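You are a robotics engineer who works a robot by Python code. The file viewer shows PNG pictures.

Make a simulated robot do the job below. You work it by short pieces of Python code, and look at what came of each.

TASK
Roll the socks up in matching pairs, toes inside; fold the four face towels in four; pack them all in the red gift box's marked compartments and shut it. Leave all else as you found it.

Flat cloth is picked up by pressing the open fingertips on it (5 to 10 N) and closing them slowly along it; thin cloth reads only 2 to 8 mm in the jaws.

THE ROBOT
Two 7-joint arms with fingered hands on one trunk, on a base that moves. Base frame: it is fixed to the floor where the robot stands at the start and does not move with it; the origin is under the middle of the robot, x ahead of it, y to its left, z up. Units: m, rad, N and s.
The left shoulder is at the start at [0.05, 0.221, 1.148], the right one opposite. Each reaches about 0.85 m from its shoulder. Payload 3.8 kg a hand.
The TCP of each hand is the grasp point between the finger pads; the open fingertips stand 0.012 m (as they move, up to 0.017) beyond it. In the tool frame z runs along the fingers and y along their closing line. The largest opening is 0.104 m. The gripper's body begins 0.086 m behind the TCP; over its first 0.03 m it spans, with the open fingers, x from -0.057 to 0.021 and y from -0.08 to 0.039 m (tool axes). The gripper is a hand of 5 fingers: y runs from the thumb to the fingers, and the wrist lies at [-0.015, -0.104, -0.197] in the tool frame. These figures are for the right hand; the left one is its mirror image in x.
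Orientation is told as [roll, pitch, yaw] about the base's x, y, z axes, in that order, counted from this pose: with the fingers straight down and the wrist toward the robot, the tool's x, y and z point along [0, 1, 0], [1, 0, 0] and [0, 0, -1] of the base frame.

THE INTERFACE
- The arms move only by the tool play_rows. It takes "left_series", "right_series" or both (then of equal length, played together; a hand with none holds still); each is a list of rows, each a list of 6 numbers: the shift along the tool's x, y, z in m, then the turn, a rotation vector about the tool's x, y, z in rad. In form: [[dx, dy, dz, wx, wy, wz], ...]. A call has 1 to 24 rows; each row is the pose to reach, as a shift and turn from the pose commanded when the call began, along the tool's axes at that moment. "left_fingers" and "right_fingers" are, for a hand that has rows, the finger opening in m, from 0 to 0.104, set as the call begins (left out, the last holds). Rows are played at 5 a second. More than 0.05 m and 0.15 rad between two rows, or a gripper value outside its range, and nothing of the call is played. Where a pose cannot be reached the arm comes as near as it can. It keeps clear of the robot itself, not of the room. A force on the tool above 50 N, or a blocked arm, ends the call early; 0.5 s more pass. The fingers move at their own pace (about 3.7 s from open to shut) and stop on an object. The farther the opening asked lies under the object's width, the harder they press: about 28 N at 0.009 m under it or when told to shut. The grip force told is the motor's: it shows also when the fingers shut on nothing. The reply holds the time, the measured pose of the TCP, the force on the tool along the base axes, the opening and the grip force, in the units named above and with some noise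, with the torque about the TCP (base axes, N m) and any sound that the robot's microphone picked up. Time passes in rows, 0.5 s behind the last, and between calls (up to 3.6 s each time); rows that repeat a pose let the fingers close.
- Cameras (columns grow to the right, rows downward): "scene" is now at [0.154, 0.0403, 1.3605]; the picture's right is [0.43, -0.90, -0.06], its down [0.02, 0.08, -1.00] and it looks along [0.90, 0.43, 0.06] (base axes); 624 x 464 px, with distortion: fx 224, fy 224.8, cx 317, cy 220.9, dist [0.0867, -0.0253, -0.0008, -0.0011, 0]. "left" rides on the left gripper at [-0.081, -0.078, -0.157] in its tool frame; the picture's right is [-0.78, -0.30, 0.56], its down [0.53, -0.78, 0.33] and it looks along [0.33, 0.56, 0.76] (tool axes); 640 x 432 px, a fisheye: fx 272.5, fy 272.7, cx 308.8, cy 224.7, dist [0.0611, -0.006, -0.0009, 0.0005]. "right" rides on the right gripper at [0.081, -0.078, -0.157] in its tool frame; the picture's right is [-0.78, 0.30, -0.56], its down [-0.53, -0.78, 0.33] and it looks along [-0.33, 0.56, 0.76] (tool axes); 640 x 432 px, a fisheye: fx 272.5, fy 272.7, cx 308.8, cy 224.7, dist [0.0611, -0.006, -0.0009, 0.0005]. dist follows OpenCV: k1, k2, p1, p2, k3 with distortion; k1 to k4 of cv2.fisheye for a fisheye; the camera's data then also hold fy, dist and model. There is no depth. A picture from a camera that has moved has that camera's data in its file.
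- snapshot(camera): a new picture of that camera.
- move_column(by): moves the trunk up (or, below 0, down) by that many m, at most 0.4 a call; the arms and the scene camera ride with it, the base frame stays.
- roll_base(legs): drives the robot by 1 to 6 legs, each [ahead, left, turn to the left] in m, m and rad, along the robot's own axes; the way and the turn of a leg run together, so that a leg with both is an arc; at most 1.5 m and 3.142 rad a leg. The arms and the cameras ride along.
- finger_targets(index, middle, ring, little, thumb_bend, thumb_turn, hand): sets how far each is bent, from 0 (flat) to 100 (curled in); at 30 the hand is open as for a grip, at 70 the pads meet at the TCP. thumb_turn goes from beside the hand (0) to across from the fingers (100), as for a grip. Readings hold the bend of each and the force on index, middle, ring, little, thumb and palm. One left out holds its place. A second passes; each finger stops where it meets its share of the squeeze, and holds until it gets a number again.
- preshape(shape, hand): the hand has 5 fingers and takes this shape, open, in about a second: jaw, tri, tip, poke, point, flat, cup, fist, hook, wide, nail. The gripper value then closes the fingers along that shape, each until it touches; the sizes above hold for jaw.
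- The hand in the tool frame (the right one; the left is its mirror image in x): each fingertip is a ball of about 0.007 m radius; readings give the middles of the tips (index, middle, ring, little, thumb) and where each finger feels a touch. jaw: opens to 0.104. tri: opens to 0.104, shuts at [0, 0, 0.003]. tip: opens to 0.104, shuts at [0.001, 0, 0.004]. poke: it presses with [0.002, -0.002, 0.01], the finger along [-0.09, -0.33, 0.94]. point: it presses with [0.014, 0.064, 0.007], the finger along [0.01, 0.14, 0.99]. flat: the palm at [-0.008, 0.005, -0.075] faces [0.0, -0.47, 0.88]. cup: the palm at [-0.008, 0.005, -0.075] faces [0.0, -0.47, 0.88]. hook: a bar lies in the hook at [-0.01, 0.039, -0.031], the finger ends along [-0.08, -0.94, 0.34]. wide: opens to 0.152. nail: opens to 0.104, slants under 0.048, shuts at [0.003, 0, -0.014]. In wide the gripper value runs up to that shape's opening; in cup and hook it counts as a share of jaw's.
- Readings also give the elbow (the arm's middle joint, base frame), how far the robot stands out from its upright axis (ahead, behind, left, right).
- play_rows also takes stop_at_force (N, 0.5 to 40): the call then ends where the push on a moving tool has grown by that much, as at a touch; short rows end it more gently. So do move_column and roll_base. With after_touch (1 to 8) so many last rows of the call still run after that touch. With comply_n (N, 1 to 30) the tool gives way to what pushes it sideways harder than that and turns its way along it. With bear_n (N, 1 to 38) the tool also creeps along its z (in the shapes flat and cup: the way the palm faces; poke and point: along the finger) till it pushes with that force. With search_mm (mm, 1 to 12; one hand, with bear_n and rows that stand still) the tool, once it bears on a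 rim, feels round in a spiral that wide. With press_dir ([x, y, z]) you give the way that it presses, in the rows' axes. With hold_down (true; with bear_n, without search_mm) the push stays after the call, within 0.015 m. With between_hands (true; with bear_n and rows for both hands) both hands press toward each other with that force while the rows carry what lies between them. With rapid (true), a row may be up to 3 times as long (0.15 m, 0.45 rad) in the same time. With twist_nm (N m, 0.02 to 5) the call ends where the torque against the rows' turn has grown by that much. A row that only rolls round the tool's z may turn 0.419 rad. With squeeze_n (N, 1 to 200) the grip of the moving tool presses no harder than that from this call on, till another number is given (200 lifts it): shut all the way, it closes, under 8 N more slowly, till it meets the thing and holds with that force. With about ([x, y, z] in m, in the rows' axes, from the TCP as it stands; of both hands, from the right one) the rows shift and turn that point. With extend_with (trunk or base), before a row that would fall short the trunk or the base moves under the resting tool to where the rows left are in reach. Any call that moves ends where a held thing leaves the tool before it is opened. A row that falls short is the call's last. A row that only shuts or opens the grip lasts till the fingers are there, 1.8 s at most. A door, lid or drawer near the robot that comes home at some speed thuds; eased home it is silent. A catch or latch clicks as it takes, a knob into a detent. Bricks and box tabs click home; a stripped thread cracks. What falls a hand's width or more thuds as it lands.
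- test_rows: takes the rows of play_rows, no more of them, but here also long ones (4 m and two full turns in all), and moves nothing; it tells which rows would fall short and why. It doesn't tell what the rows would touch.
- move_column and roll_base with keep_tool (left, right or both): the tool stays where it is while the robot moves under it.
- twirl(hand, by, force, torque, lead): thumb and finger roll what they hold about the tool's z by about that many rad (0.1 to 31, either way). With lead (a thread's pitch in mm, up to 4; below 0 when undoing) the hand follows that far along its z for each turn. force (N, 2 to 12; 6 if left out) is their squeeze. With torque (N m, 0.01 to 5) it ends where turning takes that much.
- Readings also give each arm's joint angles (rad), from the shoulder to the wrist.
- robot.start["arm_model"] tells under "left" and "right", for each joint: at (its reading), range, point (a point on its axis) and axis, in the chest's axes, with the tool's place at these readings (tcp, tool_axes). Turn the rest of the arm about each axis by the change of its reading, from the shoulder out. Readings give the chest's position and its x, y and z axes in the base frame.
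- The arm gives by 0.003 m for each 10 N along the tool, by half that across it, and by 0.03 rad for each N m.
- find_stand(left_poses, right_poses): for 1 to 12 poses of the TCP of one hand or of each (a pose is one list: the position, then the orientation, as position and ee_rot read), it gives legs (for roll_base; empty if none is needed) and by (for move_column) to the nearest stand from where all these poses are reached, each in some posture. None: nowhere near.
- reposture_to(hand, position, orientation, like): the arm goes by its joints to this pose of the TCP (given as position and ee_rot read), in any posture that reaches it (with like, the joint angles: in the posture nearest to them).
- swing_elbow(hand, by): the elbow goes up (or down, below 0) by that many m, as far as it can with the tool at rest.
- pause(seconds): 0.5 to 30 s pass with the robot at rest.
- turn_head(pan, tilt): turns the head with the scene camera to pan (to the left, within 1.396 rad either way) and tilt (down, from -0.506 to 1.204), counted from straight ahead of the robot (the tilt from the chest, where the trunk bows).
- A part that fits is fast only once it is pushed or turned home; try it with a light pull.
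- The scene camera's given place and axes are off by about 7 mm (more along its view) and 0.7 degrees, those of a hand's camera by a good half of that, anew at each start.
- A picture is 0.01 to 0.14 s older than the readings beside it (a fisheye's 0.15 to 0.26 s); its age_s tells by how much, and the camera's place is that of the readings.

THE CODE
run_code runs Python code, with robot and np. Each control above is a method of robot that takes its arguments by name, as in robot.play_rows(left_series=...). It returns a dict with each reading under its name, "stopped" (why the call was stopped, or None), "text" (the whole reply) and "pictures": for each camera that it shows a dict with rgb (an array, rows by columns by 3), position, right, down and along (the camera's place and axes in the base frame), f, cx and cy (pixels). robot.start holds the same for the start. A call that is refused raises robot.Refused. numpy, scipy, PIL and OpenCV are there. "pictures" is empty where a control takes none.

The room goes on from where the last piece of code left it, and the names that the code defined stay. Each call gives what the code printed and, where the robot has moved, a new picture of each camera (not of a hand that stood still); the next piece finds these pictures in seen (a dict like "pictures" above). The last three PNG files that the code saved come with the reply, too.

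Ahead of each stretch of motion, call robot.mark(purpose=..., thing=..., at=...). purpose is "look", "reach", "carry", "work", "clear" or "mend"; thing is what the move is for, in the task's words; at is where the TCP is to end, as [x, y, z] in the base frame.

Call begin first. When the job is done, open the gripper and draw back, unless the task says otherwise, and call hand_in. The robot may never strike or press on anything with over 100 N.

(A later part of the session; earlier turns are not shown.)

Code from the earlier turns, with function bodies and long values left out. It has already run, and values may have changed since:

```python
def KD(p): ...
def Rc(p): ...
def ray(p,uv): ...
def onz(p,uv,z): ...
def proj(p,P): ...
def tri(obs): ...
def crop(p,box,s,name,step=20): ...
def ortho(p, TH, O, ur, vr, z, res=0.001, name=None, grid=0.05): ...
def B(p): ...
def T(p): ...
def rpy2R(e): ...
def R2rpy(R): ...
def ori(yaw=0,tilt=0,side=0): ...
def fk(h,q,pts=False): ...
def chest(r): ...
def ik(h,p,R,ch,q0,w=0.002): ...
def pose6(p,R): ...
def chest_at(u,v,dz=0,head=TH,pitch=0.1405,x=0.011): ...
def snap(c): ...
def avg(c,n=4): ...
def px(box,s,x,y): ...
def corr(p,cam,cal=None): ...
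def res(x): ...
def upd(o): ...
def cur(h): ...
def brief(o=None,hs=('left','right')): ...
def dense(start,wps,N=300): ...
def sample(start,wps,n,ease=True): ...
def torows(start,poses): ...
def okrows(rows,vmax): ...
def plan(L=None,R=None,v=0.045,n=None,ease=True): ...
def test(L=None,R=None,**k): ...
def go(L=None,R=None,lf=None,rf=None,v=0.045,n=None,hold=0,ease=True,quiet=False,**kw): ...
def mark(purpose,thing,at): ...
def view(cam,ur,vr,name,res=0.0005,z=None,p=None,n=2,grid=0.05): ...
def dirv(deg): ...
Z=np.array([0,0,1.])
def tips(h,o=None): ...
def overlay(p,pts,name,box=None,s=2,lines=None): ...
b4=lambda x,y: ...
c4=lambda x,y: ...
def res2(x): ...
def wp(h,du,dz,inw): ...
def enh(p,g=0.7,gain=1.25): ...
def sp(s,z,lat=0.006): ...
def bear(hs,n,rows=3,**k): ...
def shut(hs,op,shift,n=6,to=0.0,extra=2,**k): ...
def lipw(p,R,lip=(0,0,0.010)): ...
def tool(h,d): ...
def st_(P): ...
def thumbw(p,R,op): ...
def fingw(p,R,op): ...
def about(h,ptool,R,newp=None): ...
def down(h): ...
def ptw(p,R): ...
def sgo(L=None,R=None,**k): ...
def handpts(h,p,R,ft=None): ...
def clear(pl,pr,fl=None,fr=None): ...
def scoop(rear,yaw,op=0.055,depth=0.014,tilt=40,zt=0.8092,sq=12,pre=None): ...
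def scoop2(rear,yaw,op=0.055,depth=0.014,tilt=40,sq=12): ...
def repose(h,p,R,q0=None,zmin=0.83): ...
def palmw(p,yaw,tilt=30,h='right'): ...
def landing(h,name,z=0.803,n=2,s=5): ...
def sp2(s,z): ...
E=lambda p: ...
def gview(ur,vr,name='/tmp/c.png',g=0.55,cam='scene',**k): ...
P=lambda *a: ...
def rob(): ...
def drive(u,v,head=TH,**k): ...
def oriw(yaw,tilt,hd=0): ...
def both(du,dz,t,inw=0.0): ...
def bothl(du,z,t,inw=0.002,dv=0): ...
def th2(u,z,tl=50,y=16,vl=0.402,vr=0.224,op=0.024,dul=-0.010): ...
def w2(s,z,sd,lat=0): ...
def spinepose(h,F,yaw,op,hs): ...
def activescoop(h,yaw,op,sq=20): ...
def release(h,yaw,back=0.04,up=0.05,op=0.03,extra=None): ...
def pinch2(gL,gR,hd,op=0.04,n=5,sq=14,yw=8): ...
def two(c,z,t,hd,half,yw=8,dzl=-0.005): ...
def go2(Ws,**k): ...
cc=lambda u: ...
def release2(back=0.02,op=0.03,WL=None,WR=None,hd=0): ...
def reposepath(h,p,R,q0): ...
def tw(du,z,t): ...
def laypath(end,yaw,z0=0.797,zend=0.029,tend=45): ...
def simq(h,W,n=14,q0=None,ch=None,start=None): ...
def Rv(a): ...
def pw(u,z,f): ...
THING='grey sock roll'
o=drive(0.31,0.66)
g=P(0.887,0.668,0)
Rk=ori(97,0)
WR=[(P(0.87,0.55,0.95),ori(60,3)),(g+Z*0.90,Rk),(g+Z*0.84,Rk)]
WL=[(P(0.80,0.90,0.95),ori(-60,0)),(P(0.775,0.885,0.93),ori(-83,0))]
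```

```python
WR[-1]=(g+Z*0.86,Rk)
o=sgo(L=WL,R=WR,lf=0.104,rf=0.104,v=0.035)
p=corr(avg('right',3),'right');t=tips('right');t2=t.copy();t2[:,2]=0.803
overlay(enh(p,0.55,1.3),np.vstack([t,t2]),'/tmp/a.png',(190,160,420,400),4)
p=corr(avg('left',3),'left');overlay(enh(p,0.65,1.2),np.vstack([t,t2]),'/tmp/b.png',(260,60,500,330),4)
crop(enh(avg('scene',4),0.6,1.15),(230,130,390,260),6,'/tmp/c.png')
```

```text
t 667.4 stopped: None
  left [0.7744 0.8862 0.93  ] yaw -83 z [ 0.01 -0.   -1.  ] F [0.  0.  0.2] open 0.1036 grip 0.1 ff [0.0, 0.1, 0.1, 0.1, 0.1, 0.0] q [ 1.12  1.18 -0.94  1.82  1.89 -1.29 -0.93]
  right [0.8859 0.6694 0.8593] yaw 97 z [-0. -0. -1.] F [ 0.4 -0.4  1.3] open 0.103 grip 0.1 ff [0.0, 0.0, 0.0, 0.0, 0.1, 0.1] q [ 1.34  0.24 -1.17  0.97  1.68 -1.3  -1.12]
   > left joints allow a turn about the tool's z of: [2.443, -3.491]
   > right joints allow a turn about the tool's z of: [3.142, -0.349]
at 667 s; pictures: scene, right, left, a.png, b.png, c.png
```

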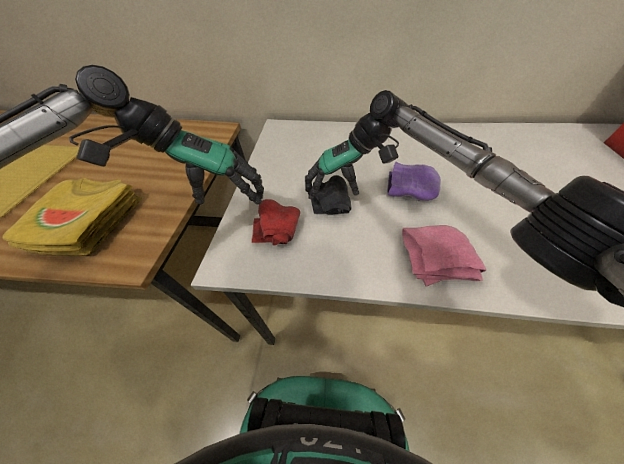

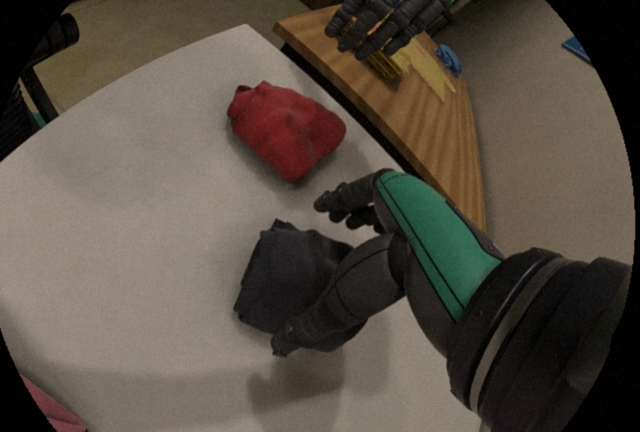

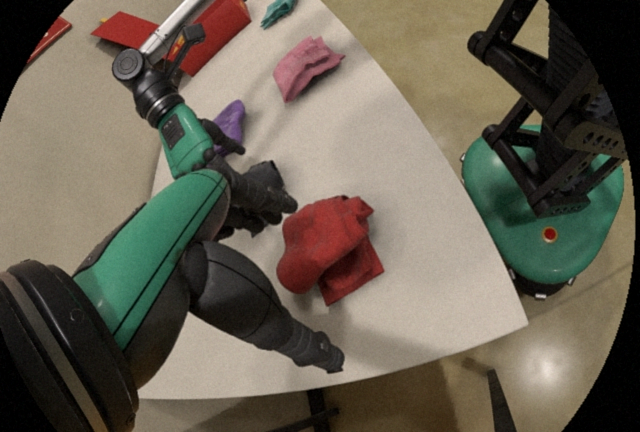

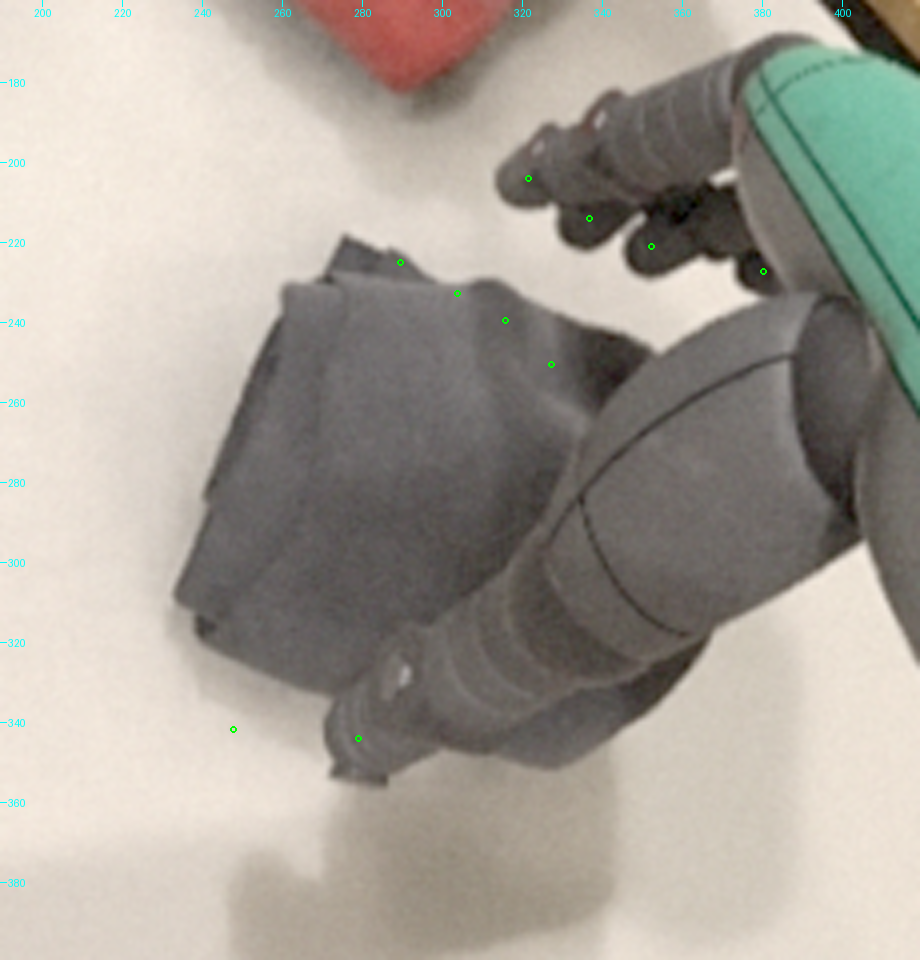

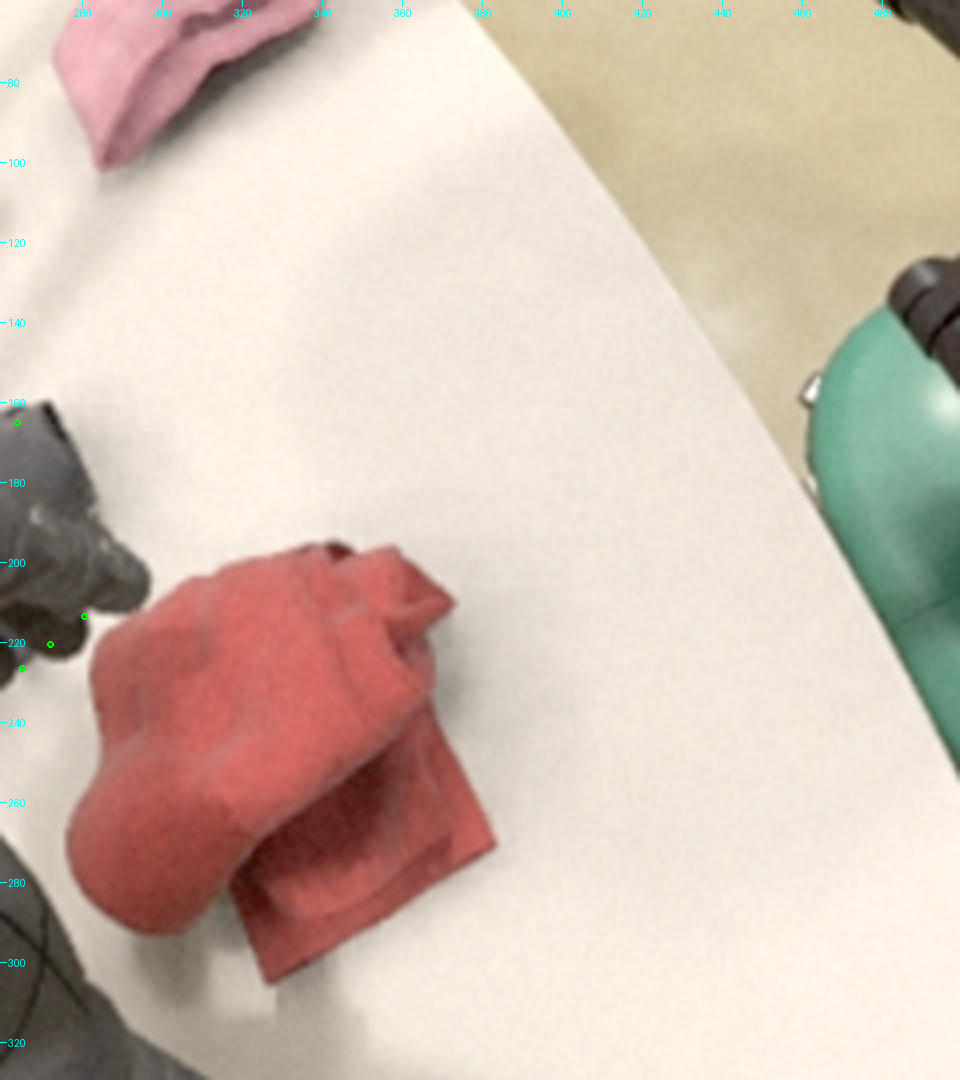

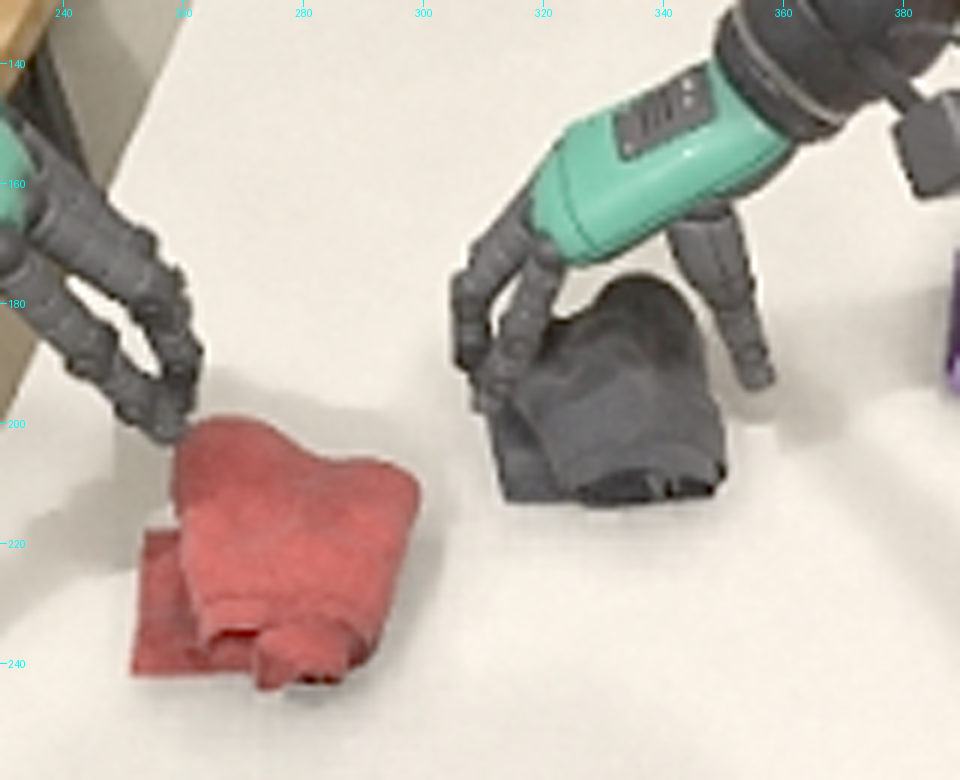

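```python
g=P(0.886,0.668,0)
o=go(R=[(g+Z*0.83,Rk)],v=0.02,quiet=True)
o=go(R=[(g+Z*0.812,Rk)],v=0.005,ease=False,stop_at_force=2.5);print(tips('right').round(4))
mark('work',THING,g+Z*0.82)
o=shut(('right',),0.103,0.0,n=2.5,to=0.028,extra=1,squeeze_n=10);brief(o,['right']);print(tips('right').round(4))
crop(enh(avg('right',3),0.55,1.3),(190,160,420,400),4,'/tmp/a.png')
crop(enh(avg('scene',4),0.6,1.15),(270,130,390,240),8,'/tmp/c.png')
```

```text
t 670.5 stopped: stopped in row 4 (right hand): the force on the tool changed by as much as was asked; the commanded pose now lies on the row's line, as far along as the tool got
  right [0.8862 0.6678 0.815 ] yaw 97 z [ 0.  0. -1.] F [ 0.4 -0.7  2.1] open 0.103 grip 0.2 ff [0.0, 0.1, 0.0, 0.0, 0.1, 0.0] q [ 1.28  0.22 -1.17  0.89  1.66 -1.25 -1.21]
   > right joints allow a turn about the tool's z of: [3.142, -0.349]
   > stopped in row 4 (right hand): the force on the tool changed by as much as was asked; the commanded pose now lies on the row's line, as far along as the tool got
[[0.8729 0.724  0.8123]
 [0.89   0.7279 0.8118]
 [0.905  0.7311 0.8154]
 [0.9222 0.7298 0.8342]
 [0.893  0.6081 0.8124]]
t 675.1 stopped: None
  right [0.8864 0.6678 0.8143] yaw 97 z [ 0.  0. -1.] F [ 0.6 -0.4  2. ] open 0.012 grip 0.3 ff [0.0, 0.1, 0.0, 0.0, 0.1, 0.0] q [ 1.28  0.21 -1.17  0.89  1.66 -1.26 -1.21]
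   > right joints allow a turn about the tool's z of: [3.142, -0.349]
[[0.88   0.6765 0.8111]
 [0.8965 0.6781 0.8099]
 [0.914  0.6755 0.814 ]
 [0.9282 0.6796 0.8269]
 [0.8874 0.6475 0.8112]]
at 675 s; pictures: scene, right, a.png, c.png
```

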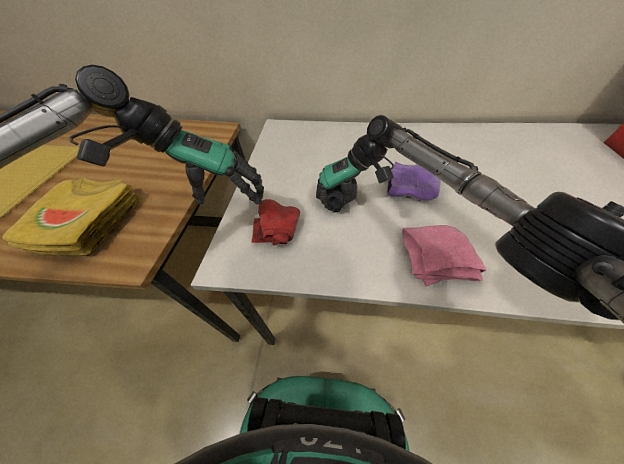

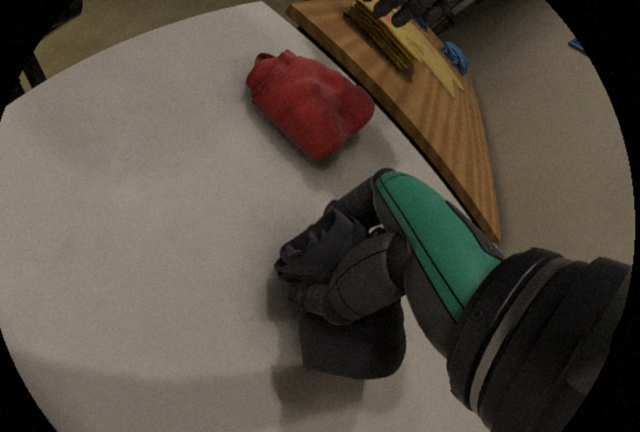

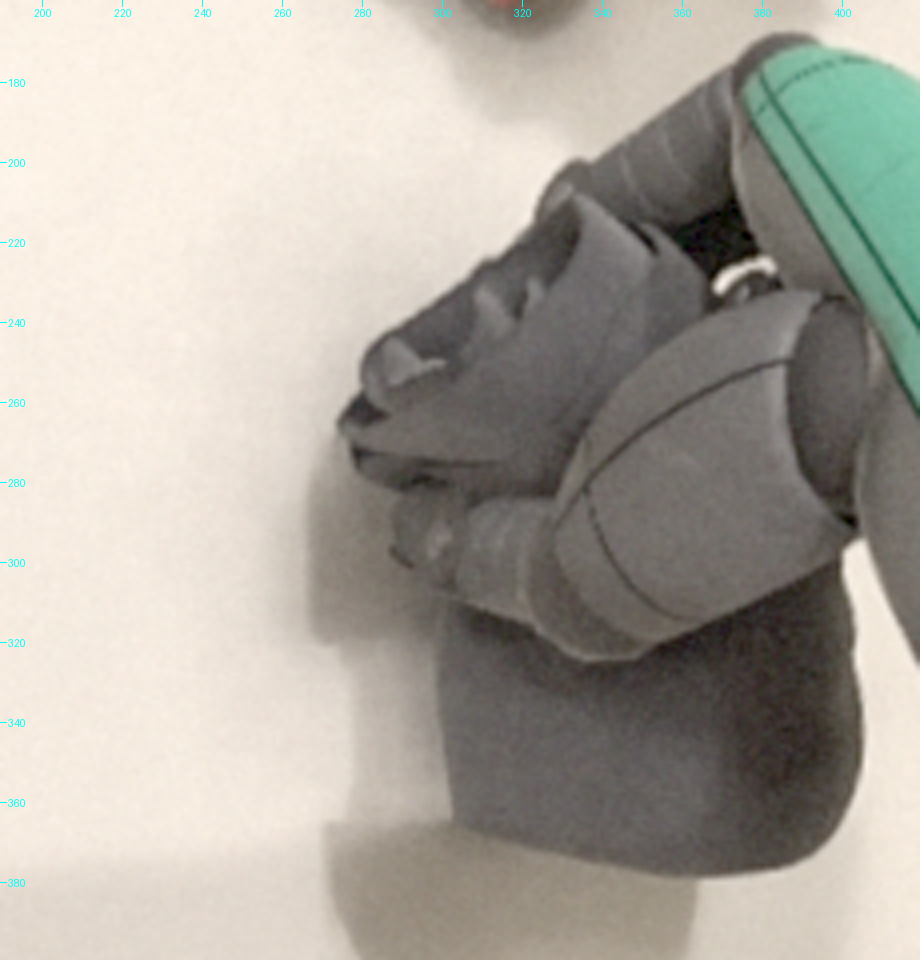

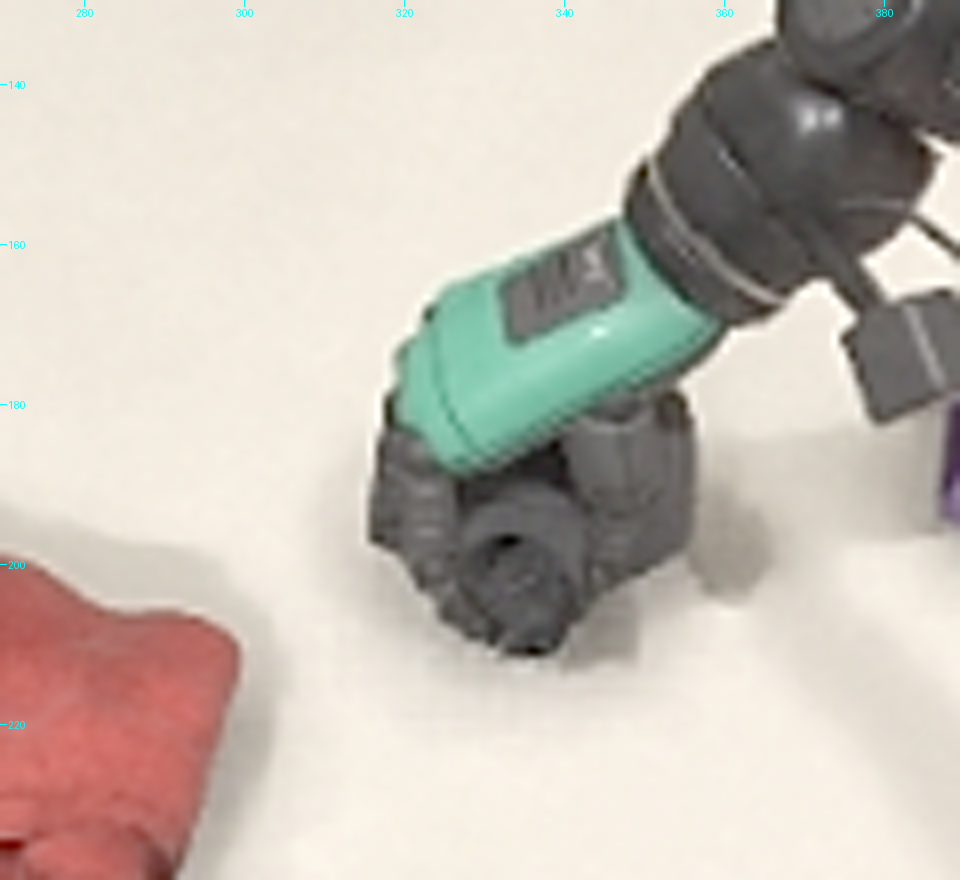

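```python
mark('carry',THING,P(0.86,0.52,0.98))
o=sgo(R=[(g+Z*0.875,Rk)],v=0.018)
print(tips('right').round(4))
crop(enh(avg('right',3),0.55,1.3),(190,160,420,400),4,'/tmp/a.png')
crop(enh(avg('scene',4),0.6,1.15),(270,110,390,230),8,'/tmp/c.png')
```

```text
t 676.5 stopped: None
  right [0.8862 0.6679 0.874 ] yaw 97 z [ 0.  0. -1.] F [ 0.5 -0.6  0.7] open 0.0118 grip 0.5 ff [0.0, 0.0, 0.0, 0.1, 0.1, 0.1] q [ 1.34  0.25 -1.13  1.    1.65 -1.33 -1.09]
   > right joints allow a turn about the tool's z of: [3.316, -0.349]
[[0.8798 0.6767 0.8708]
 [0.8964 0.6782 0.8696]
 [0.9138 0.6754 0.8737]
 [0.928  0.6793 0.8866]
 [0.8869 0.6477 0.8709]]
at 679 s; pictures: scene, right, a.png, c.png
```

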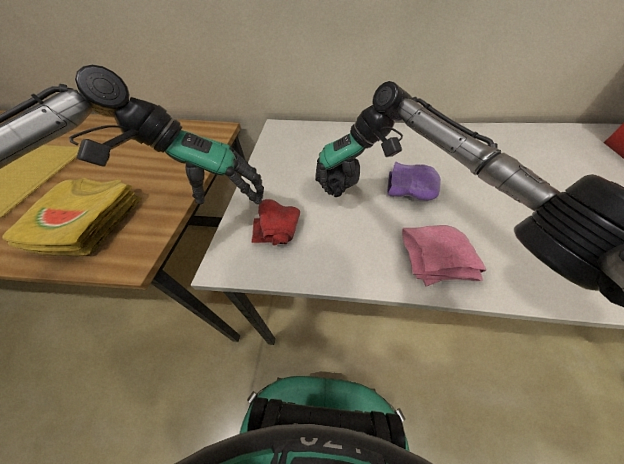

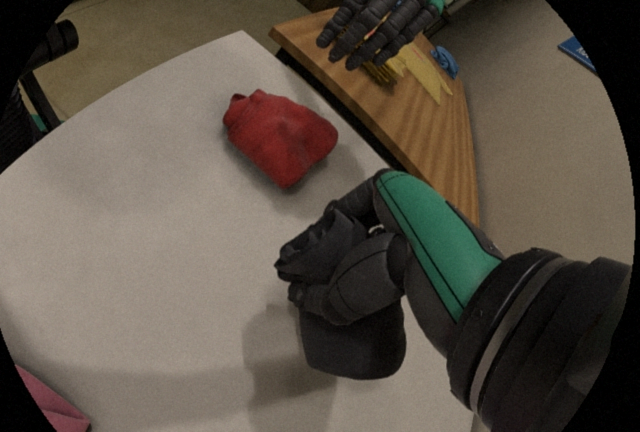

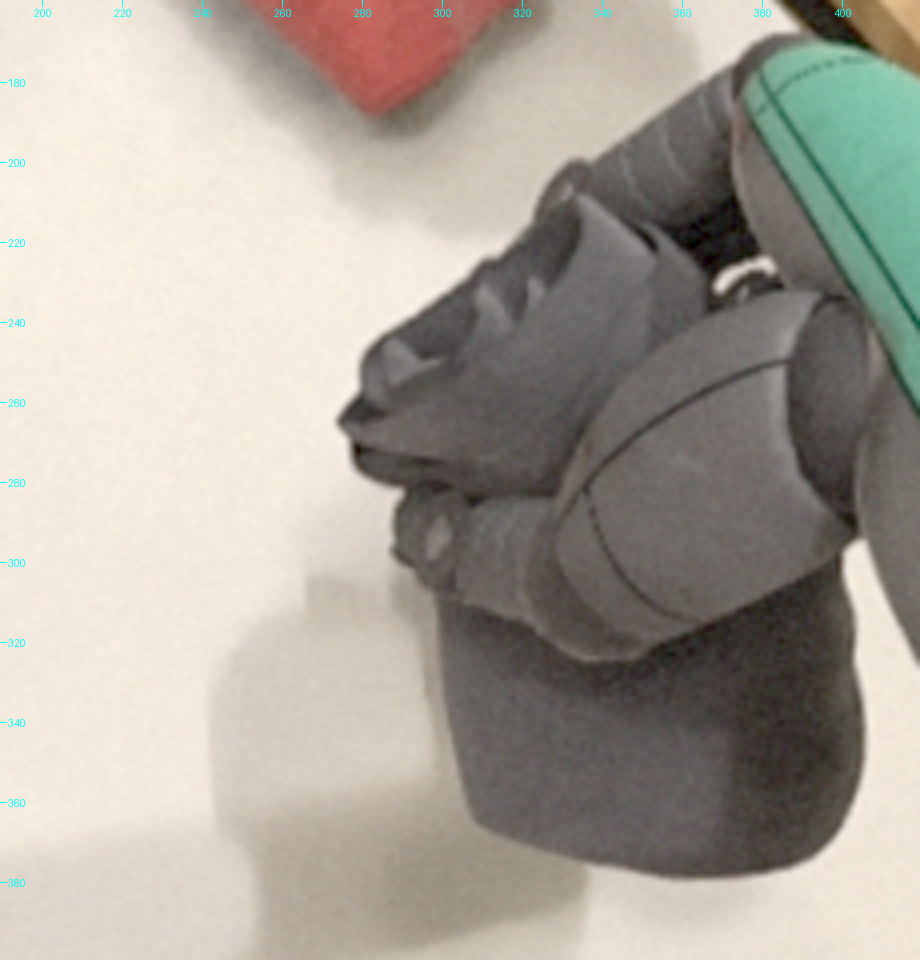

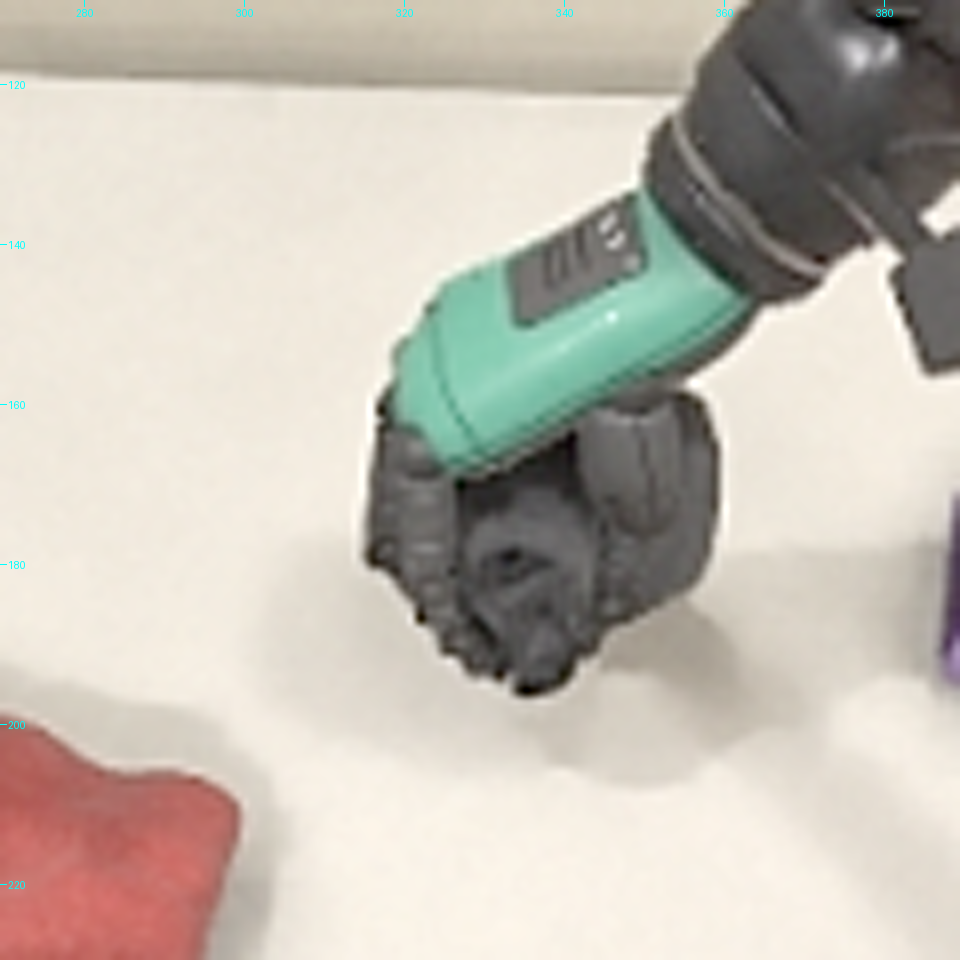

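```python
THING='red sock roll'
g=P(0.790,0.804,0);Rk=ori(-85,0)
WR=[(P(0.88,0.60,0.95),ori(70,3)),(P(0.88,0.50,1.02),ori(15,8))]
WL=[(g+Z*0.895,Rk),(g+Z*0.855,Rk)]
print([clear(a,b)[0] for a,b in zip(sample(cur('left'),WL,8),sample(cur('right'),WR,8))])
mark('reach',THING,g+Z*0.812)
o=sgo(L=WL,R=WR,v=0.03)
p=corr(avg('left',3),'left');t=tips('left');t2=t.copy();t2[:,2]=0.80
overlay(enh(p,0.65,1.2),np.vstack([t,t2]),'/tmp/a.png',(220,160,460,410),4)
crop(enh(avg('scene',4),0.6,1.15),(220,150,340,260),8,'/tmp/c.png')
```

```text
[np.float64(0.112), np.float64(0.113), np.float64(0.116), np.float64(0.135), np.float64(0.168), np.float64(0.201), np.float64(0.225), np.float64(0.233)]
t 684.0 stopped: None
  left [0.79   0.8038 0.8546] yaw -85 z [-0. -0. -1.] F [-0.1  0.1  0.1] open 0.1036 grip 0.0 ff [0.0, 0.0, 0.0, 0.0, 0.0, 0.0] q [ 1.06  0.93 -1.04  1.74  1.69 -1.18 -0.87]
  right [0.8797 0.5003 1.0207] yaw 15 z [ 0.14  0.03 -0.99] F [ 0.4 -0.5  0.5] open 0.0072 grip 0.6 ff [0.0, 0.0, 0.0, 0.0, 0.0, 0.0] q [ 1.38  0.94 -1.04  1.94  1.   -1.26  0.67]
   > left joints allow a turn about the tool's z of: [2.443, -3.316]
   > right joints allow a turn about the tool's z of: [2.618, -3.142]
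at 684 s; pictures: scene, right, left, a.png, c.png
```

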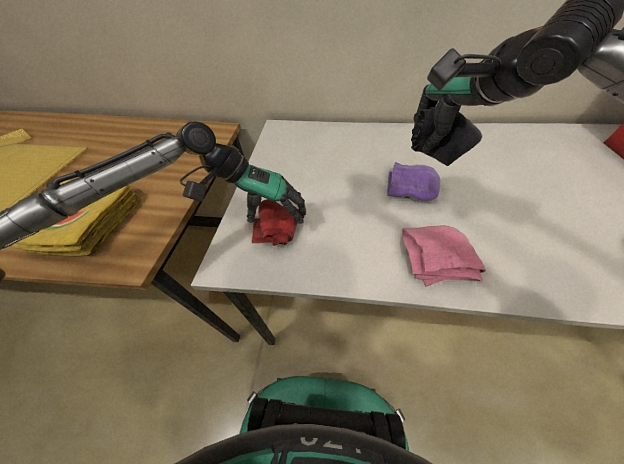

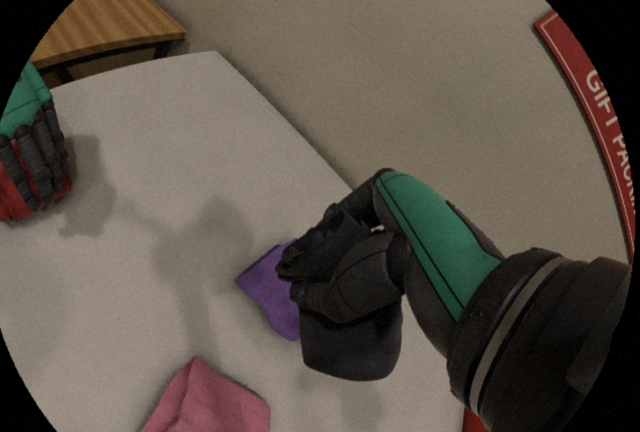

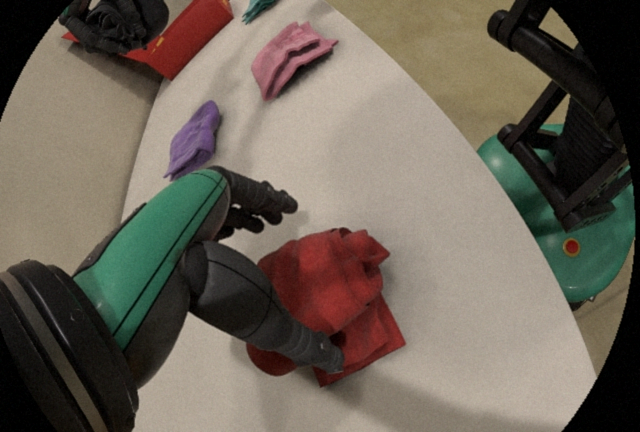

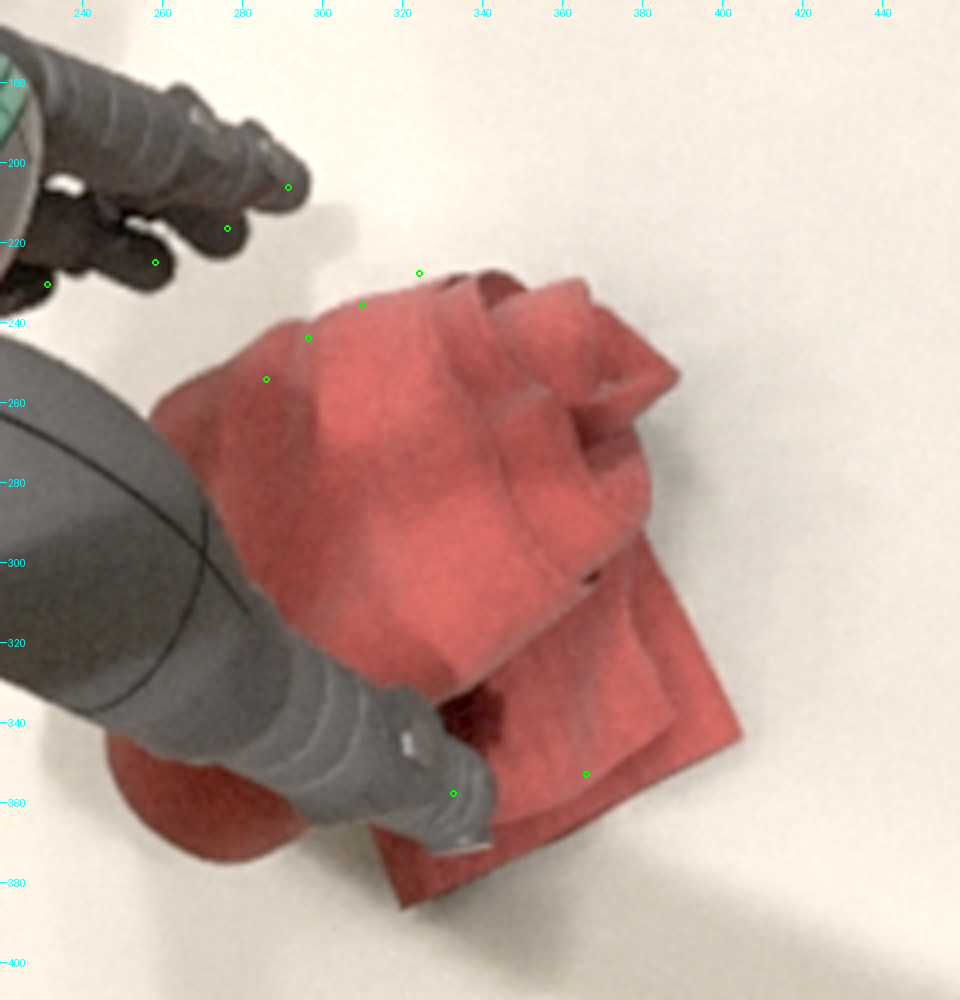

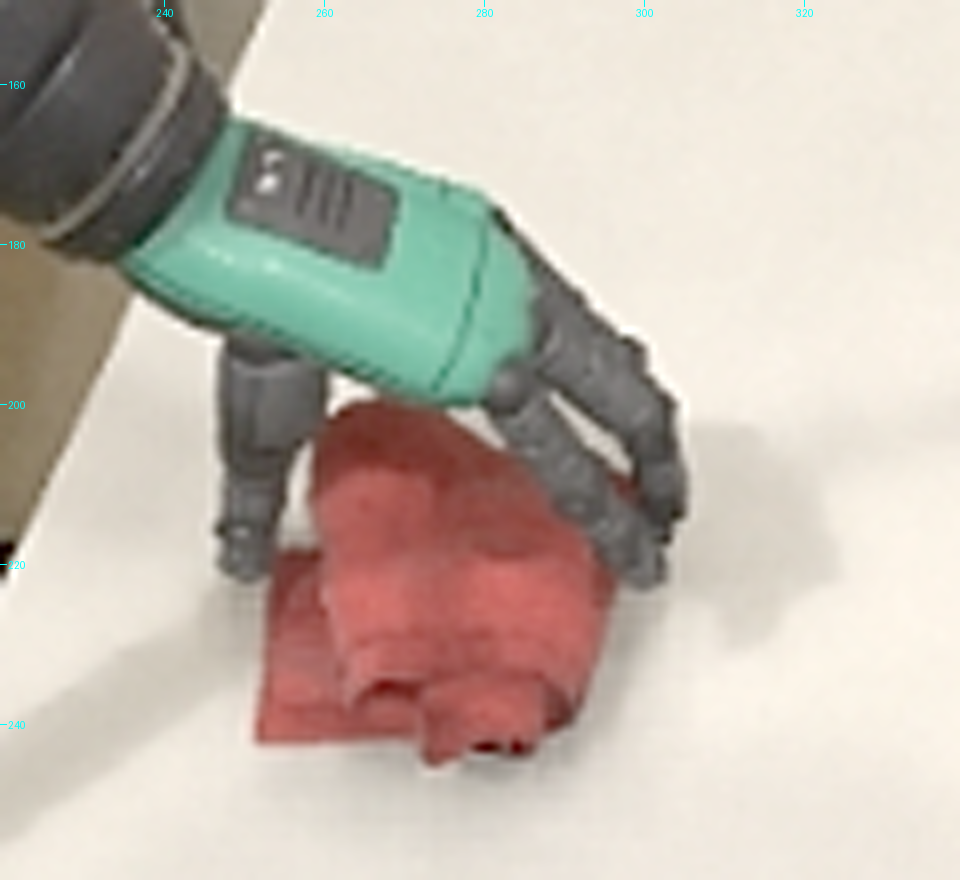

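```python
o=go(L=[(g+Z*0.826,Rk)],v=0.02,quiet=True)
o=go(L=[(g+Z*0.806,Rk)],v=0.005,ease=False,stop_at_force=2.5,quiet=True);print(tips('left').round(4))
mark('work',THING,g+Z*0.815)
o=shut(('left',),0.103,0.0,n=2.5,to=0.028,extra=1,squeeze_n=10);brief(o,['left']);print(tips('left').round(4))
crop(enh(avg('left',3),0.65,1.2),(220,160,460,410),4,'/tmp/a.png')
mark('carry',THING,g+Z*0.88)
o=sgo(L=[(g+Z*0.875,Rk)],v=0.018)
crop(enh(avg('left',3),0.65,1.2),(220,160,460,410),4,'/tmp/b.png')
crop(enh(avg('scene',4),0.6,1.15),(210,130,330,250),8,'/tmp/c.png');brief(None)
```

```text
t 687.2 stopped: stopped in row 5 (left hand): the force on the tool changed by as much as was asked; the commanded pose now lies on the row's line, as far along as the tool got
  left [0.7906 0.8038 0.8092] yaw -85 z [ 0.01  0.   -1.  ] F [-0.3  0.3  1.7] open 0.1014 grip 0.2 ff [0.0, 0.0, 0.0, 0.0, 0.0, 0.0] q [ 1.02  0.91 -1.09  1.68  1.66 -1.1  -0.94]
   > left joints allow a turn about the tool's z of: [2.443, -2.443]
   > stopped in row 5 (left hand): the force on the tool changed by as much as was asked; the commanded pose now lies on the row's line, as far along as the tool got
[[0.7895 0.7454 0.8058]
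 [0.8062 0.7456 0.8053]
 [0.8231 0.7465 0.8098]
 [0.8376 0.7511 0.8278]
 [0.786  0.8637 0.8068]]
t 691.8 stopped: None
  left [0.79   0.8034 0.8108] yaw -85 z [-0.   -0.01 -1.  ] F [-0.2 -0.1  2.4] open 0.018 grip 0.6 ff [0.0, 0.1, 0.0, 0.0, 0.0, 0.1] q [ 1.02  0.91 -1.08  1.68  1.68 -1.1  -0.94]
   > left joints allow a turn about the tool's z of: [2.443, -3.316]
[[0.785  0.7899 0.8068]
 [0.8023 0.7902 0.8067]
 [0.8191 0.7982 0.81  ]
 [0.8326 0.7979 0.8224]
 [0.7891 0.8253 0.8079]]
t 694.8 stopped: None
  left [0.79   0.8044 0.8744] yaw -85 z [-0.  0. -1.] F [ 0.1  0.4 -0.3] open 0.0126 grip 0.5 ff [0.0, 0.0, 0.0, 0.0, 0.0, 0.1] q [ 1.1   0.94 -1.03  1.76  1.7  -1.21 -0.84]
   > left joints allow a turn about the tool's z of: [2.443, -3.316]
t 694.8 stopped: None
  left [0.79   0.8044 0.8744] yaw -85 z [-0.  0. -1.] F [ 0.1  0.4 -0.3] open 0.0126 grip 0.5 ff [0.0, 0.0, 0.0, 0.0, 0.0, 0.1] q [ 1.1   0.94 -1.03  1.76  1.7  -1.21 -0.84]
  right [0.8799 0.5004 1.02  ] yaw 15 z [ 0.14  0.03 -0.99] F [ 0.6 -0.4  0.7] open 0.0072 grip 0.2 ff [0.0, 0.1, 0.0, 0.0, 0.0, 0.0] q [ 1.39  0.94 -1.04  1.94  1.   -1.26  0.67]
   > left joints allow a turn about the tool's z of: [2.443, -3.316]
at 695 s; pictures: scene, left, a.png, b.png, c.png
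```

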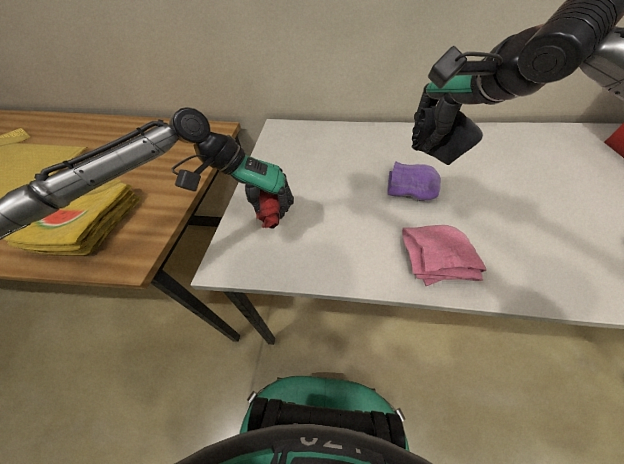

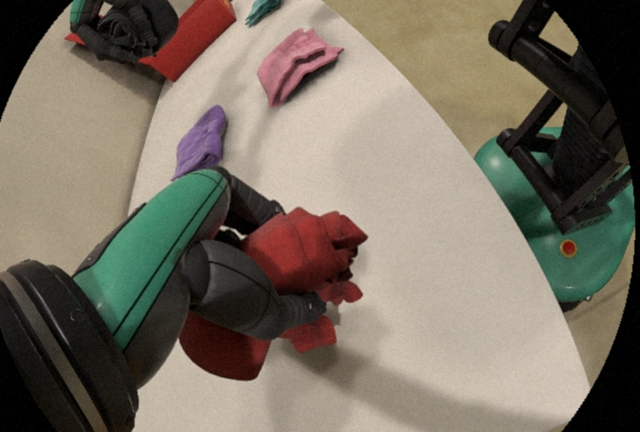

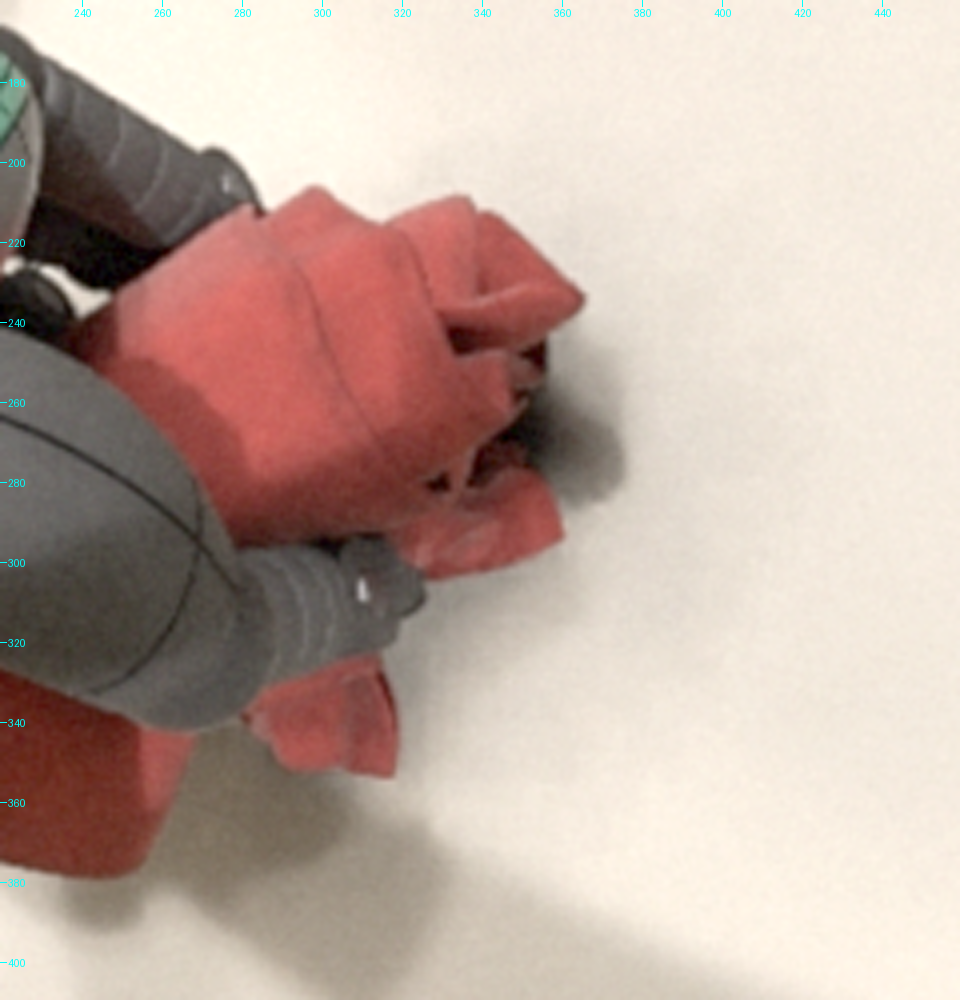

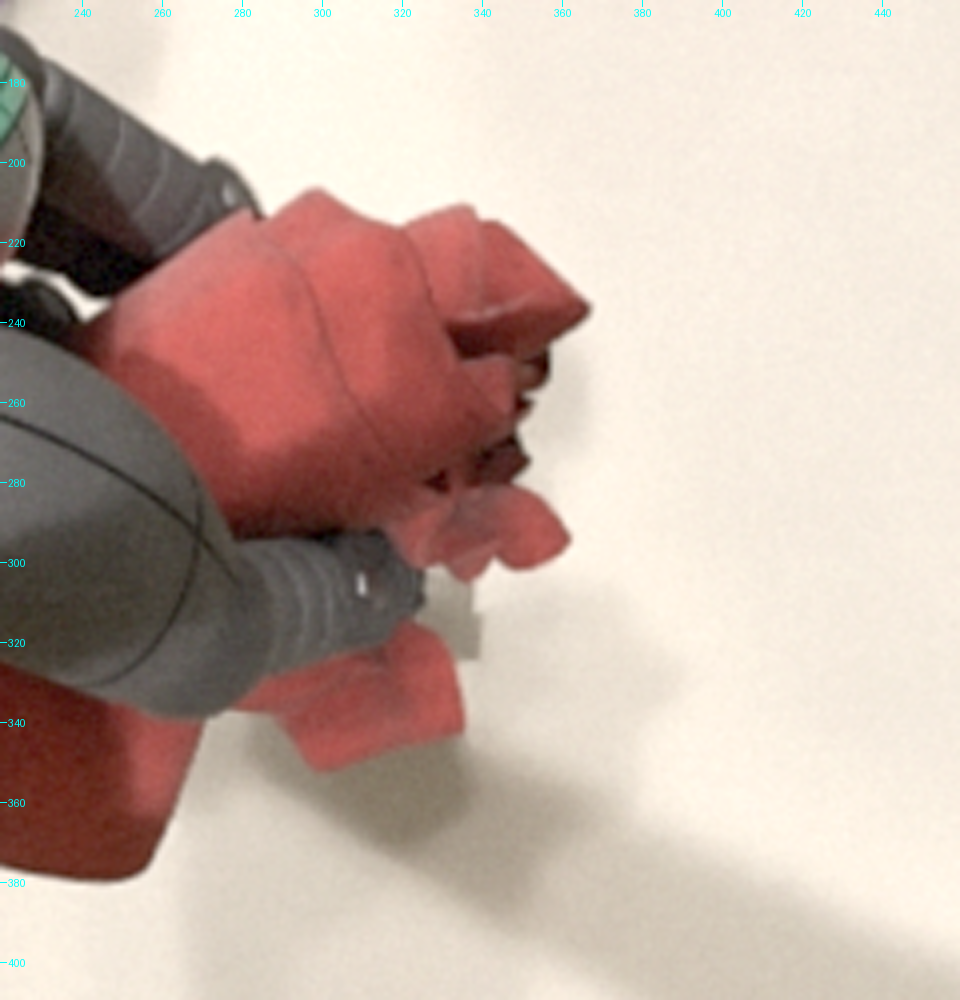

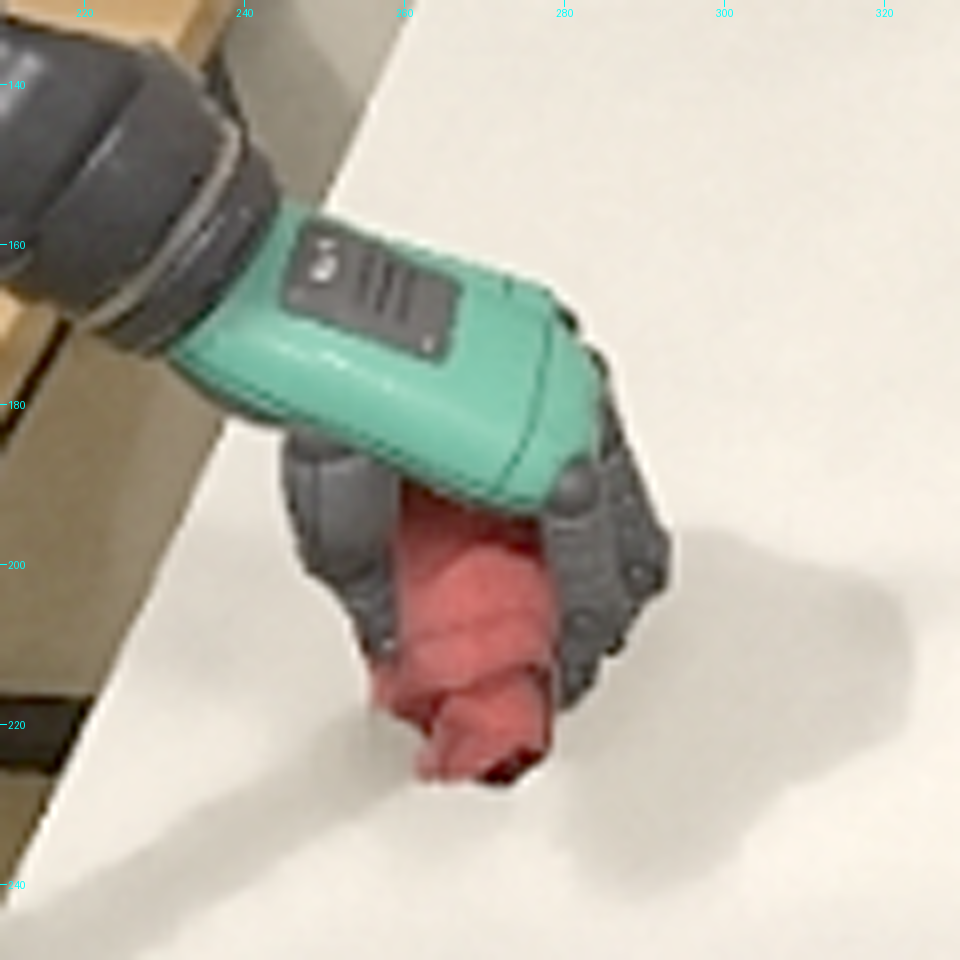

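```python
WL=[(P(0.82,0.80,0.95),ori(-60,3)),(P(0.88,0.79,1.02),ori(-15,8))]
print([clear(a,cur('right'))[0] for a in sample(cur('left'),WL,6)])
mark('carry',THING,WL[-1][0])
o=sgo(L=WL,v=0.03)
crop(enh(avg('right',6),0.6,1.3),(0,0,200,180),5,'/tmp/a.png',step=10)
crop(enh(avg('left',6),0.6,1.3),(440,10,620,190),5,'/tmp/b.png',step=10)
crop(enh(avg('scene',6),0.6,1.15),(200,70,500,190),4,'/tmp/c.png')
```

```text
[np.float64(0.251), np.float64(0.23), np.float64(0.217), np.float64(0.174), np.float64(0.14), np.float64(0.129)]
t 698.1 stopped: None
  left [0.8794 0.7898 1.0205] yaw -15 z [ 0.14 -0.04 -0.99] F [-0.   0.1 -0.5] open 0.0126 grip 0.9 ff [0.0, 0.0, 0.0, 0.0, 0.1, 0.1] q [ 1.36  0.86 -1.01  1.95  0.93 -1.31  0.72]
   > left joints allow a turn about the tool's z of: [3.142, -2.618]
at 705 s; pictures: scene, left, a.png, b.png, c.png
```

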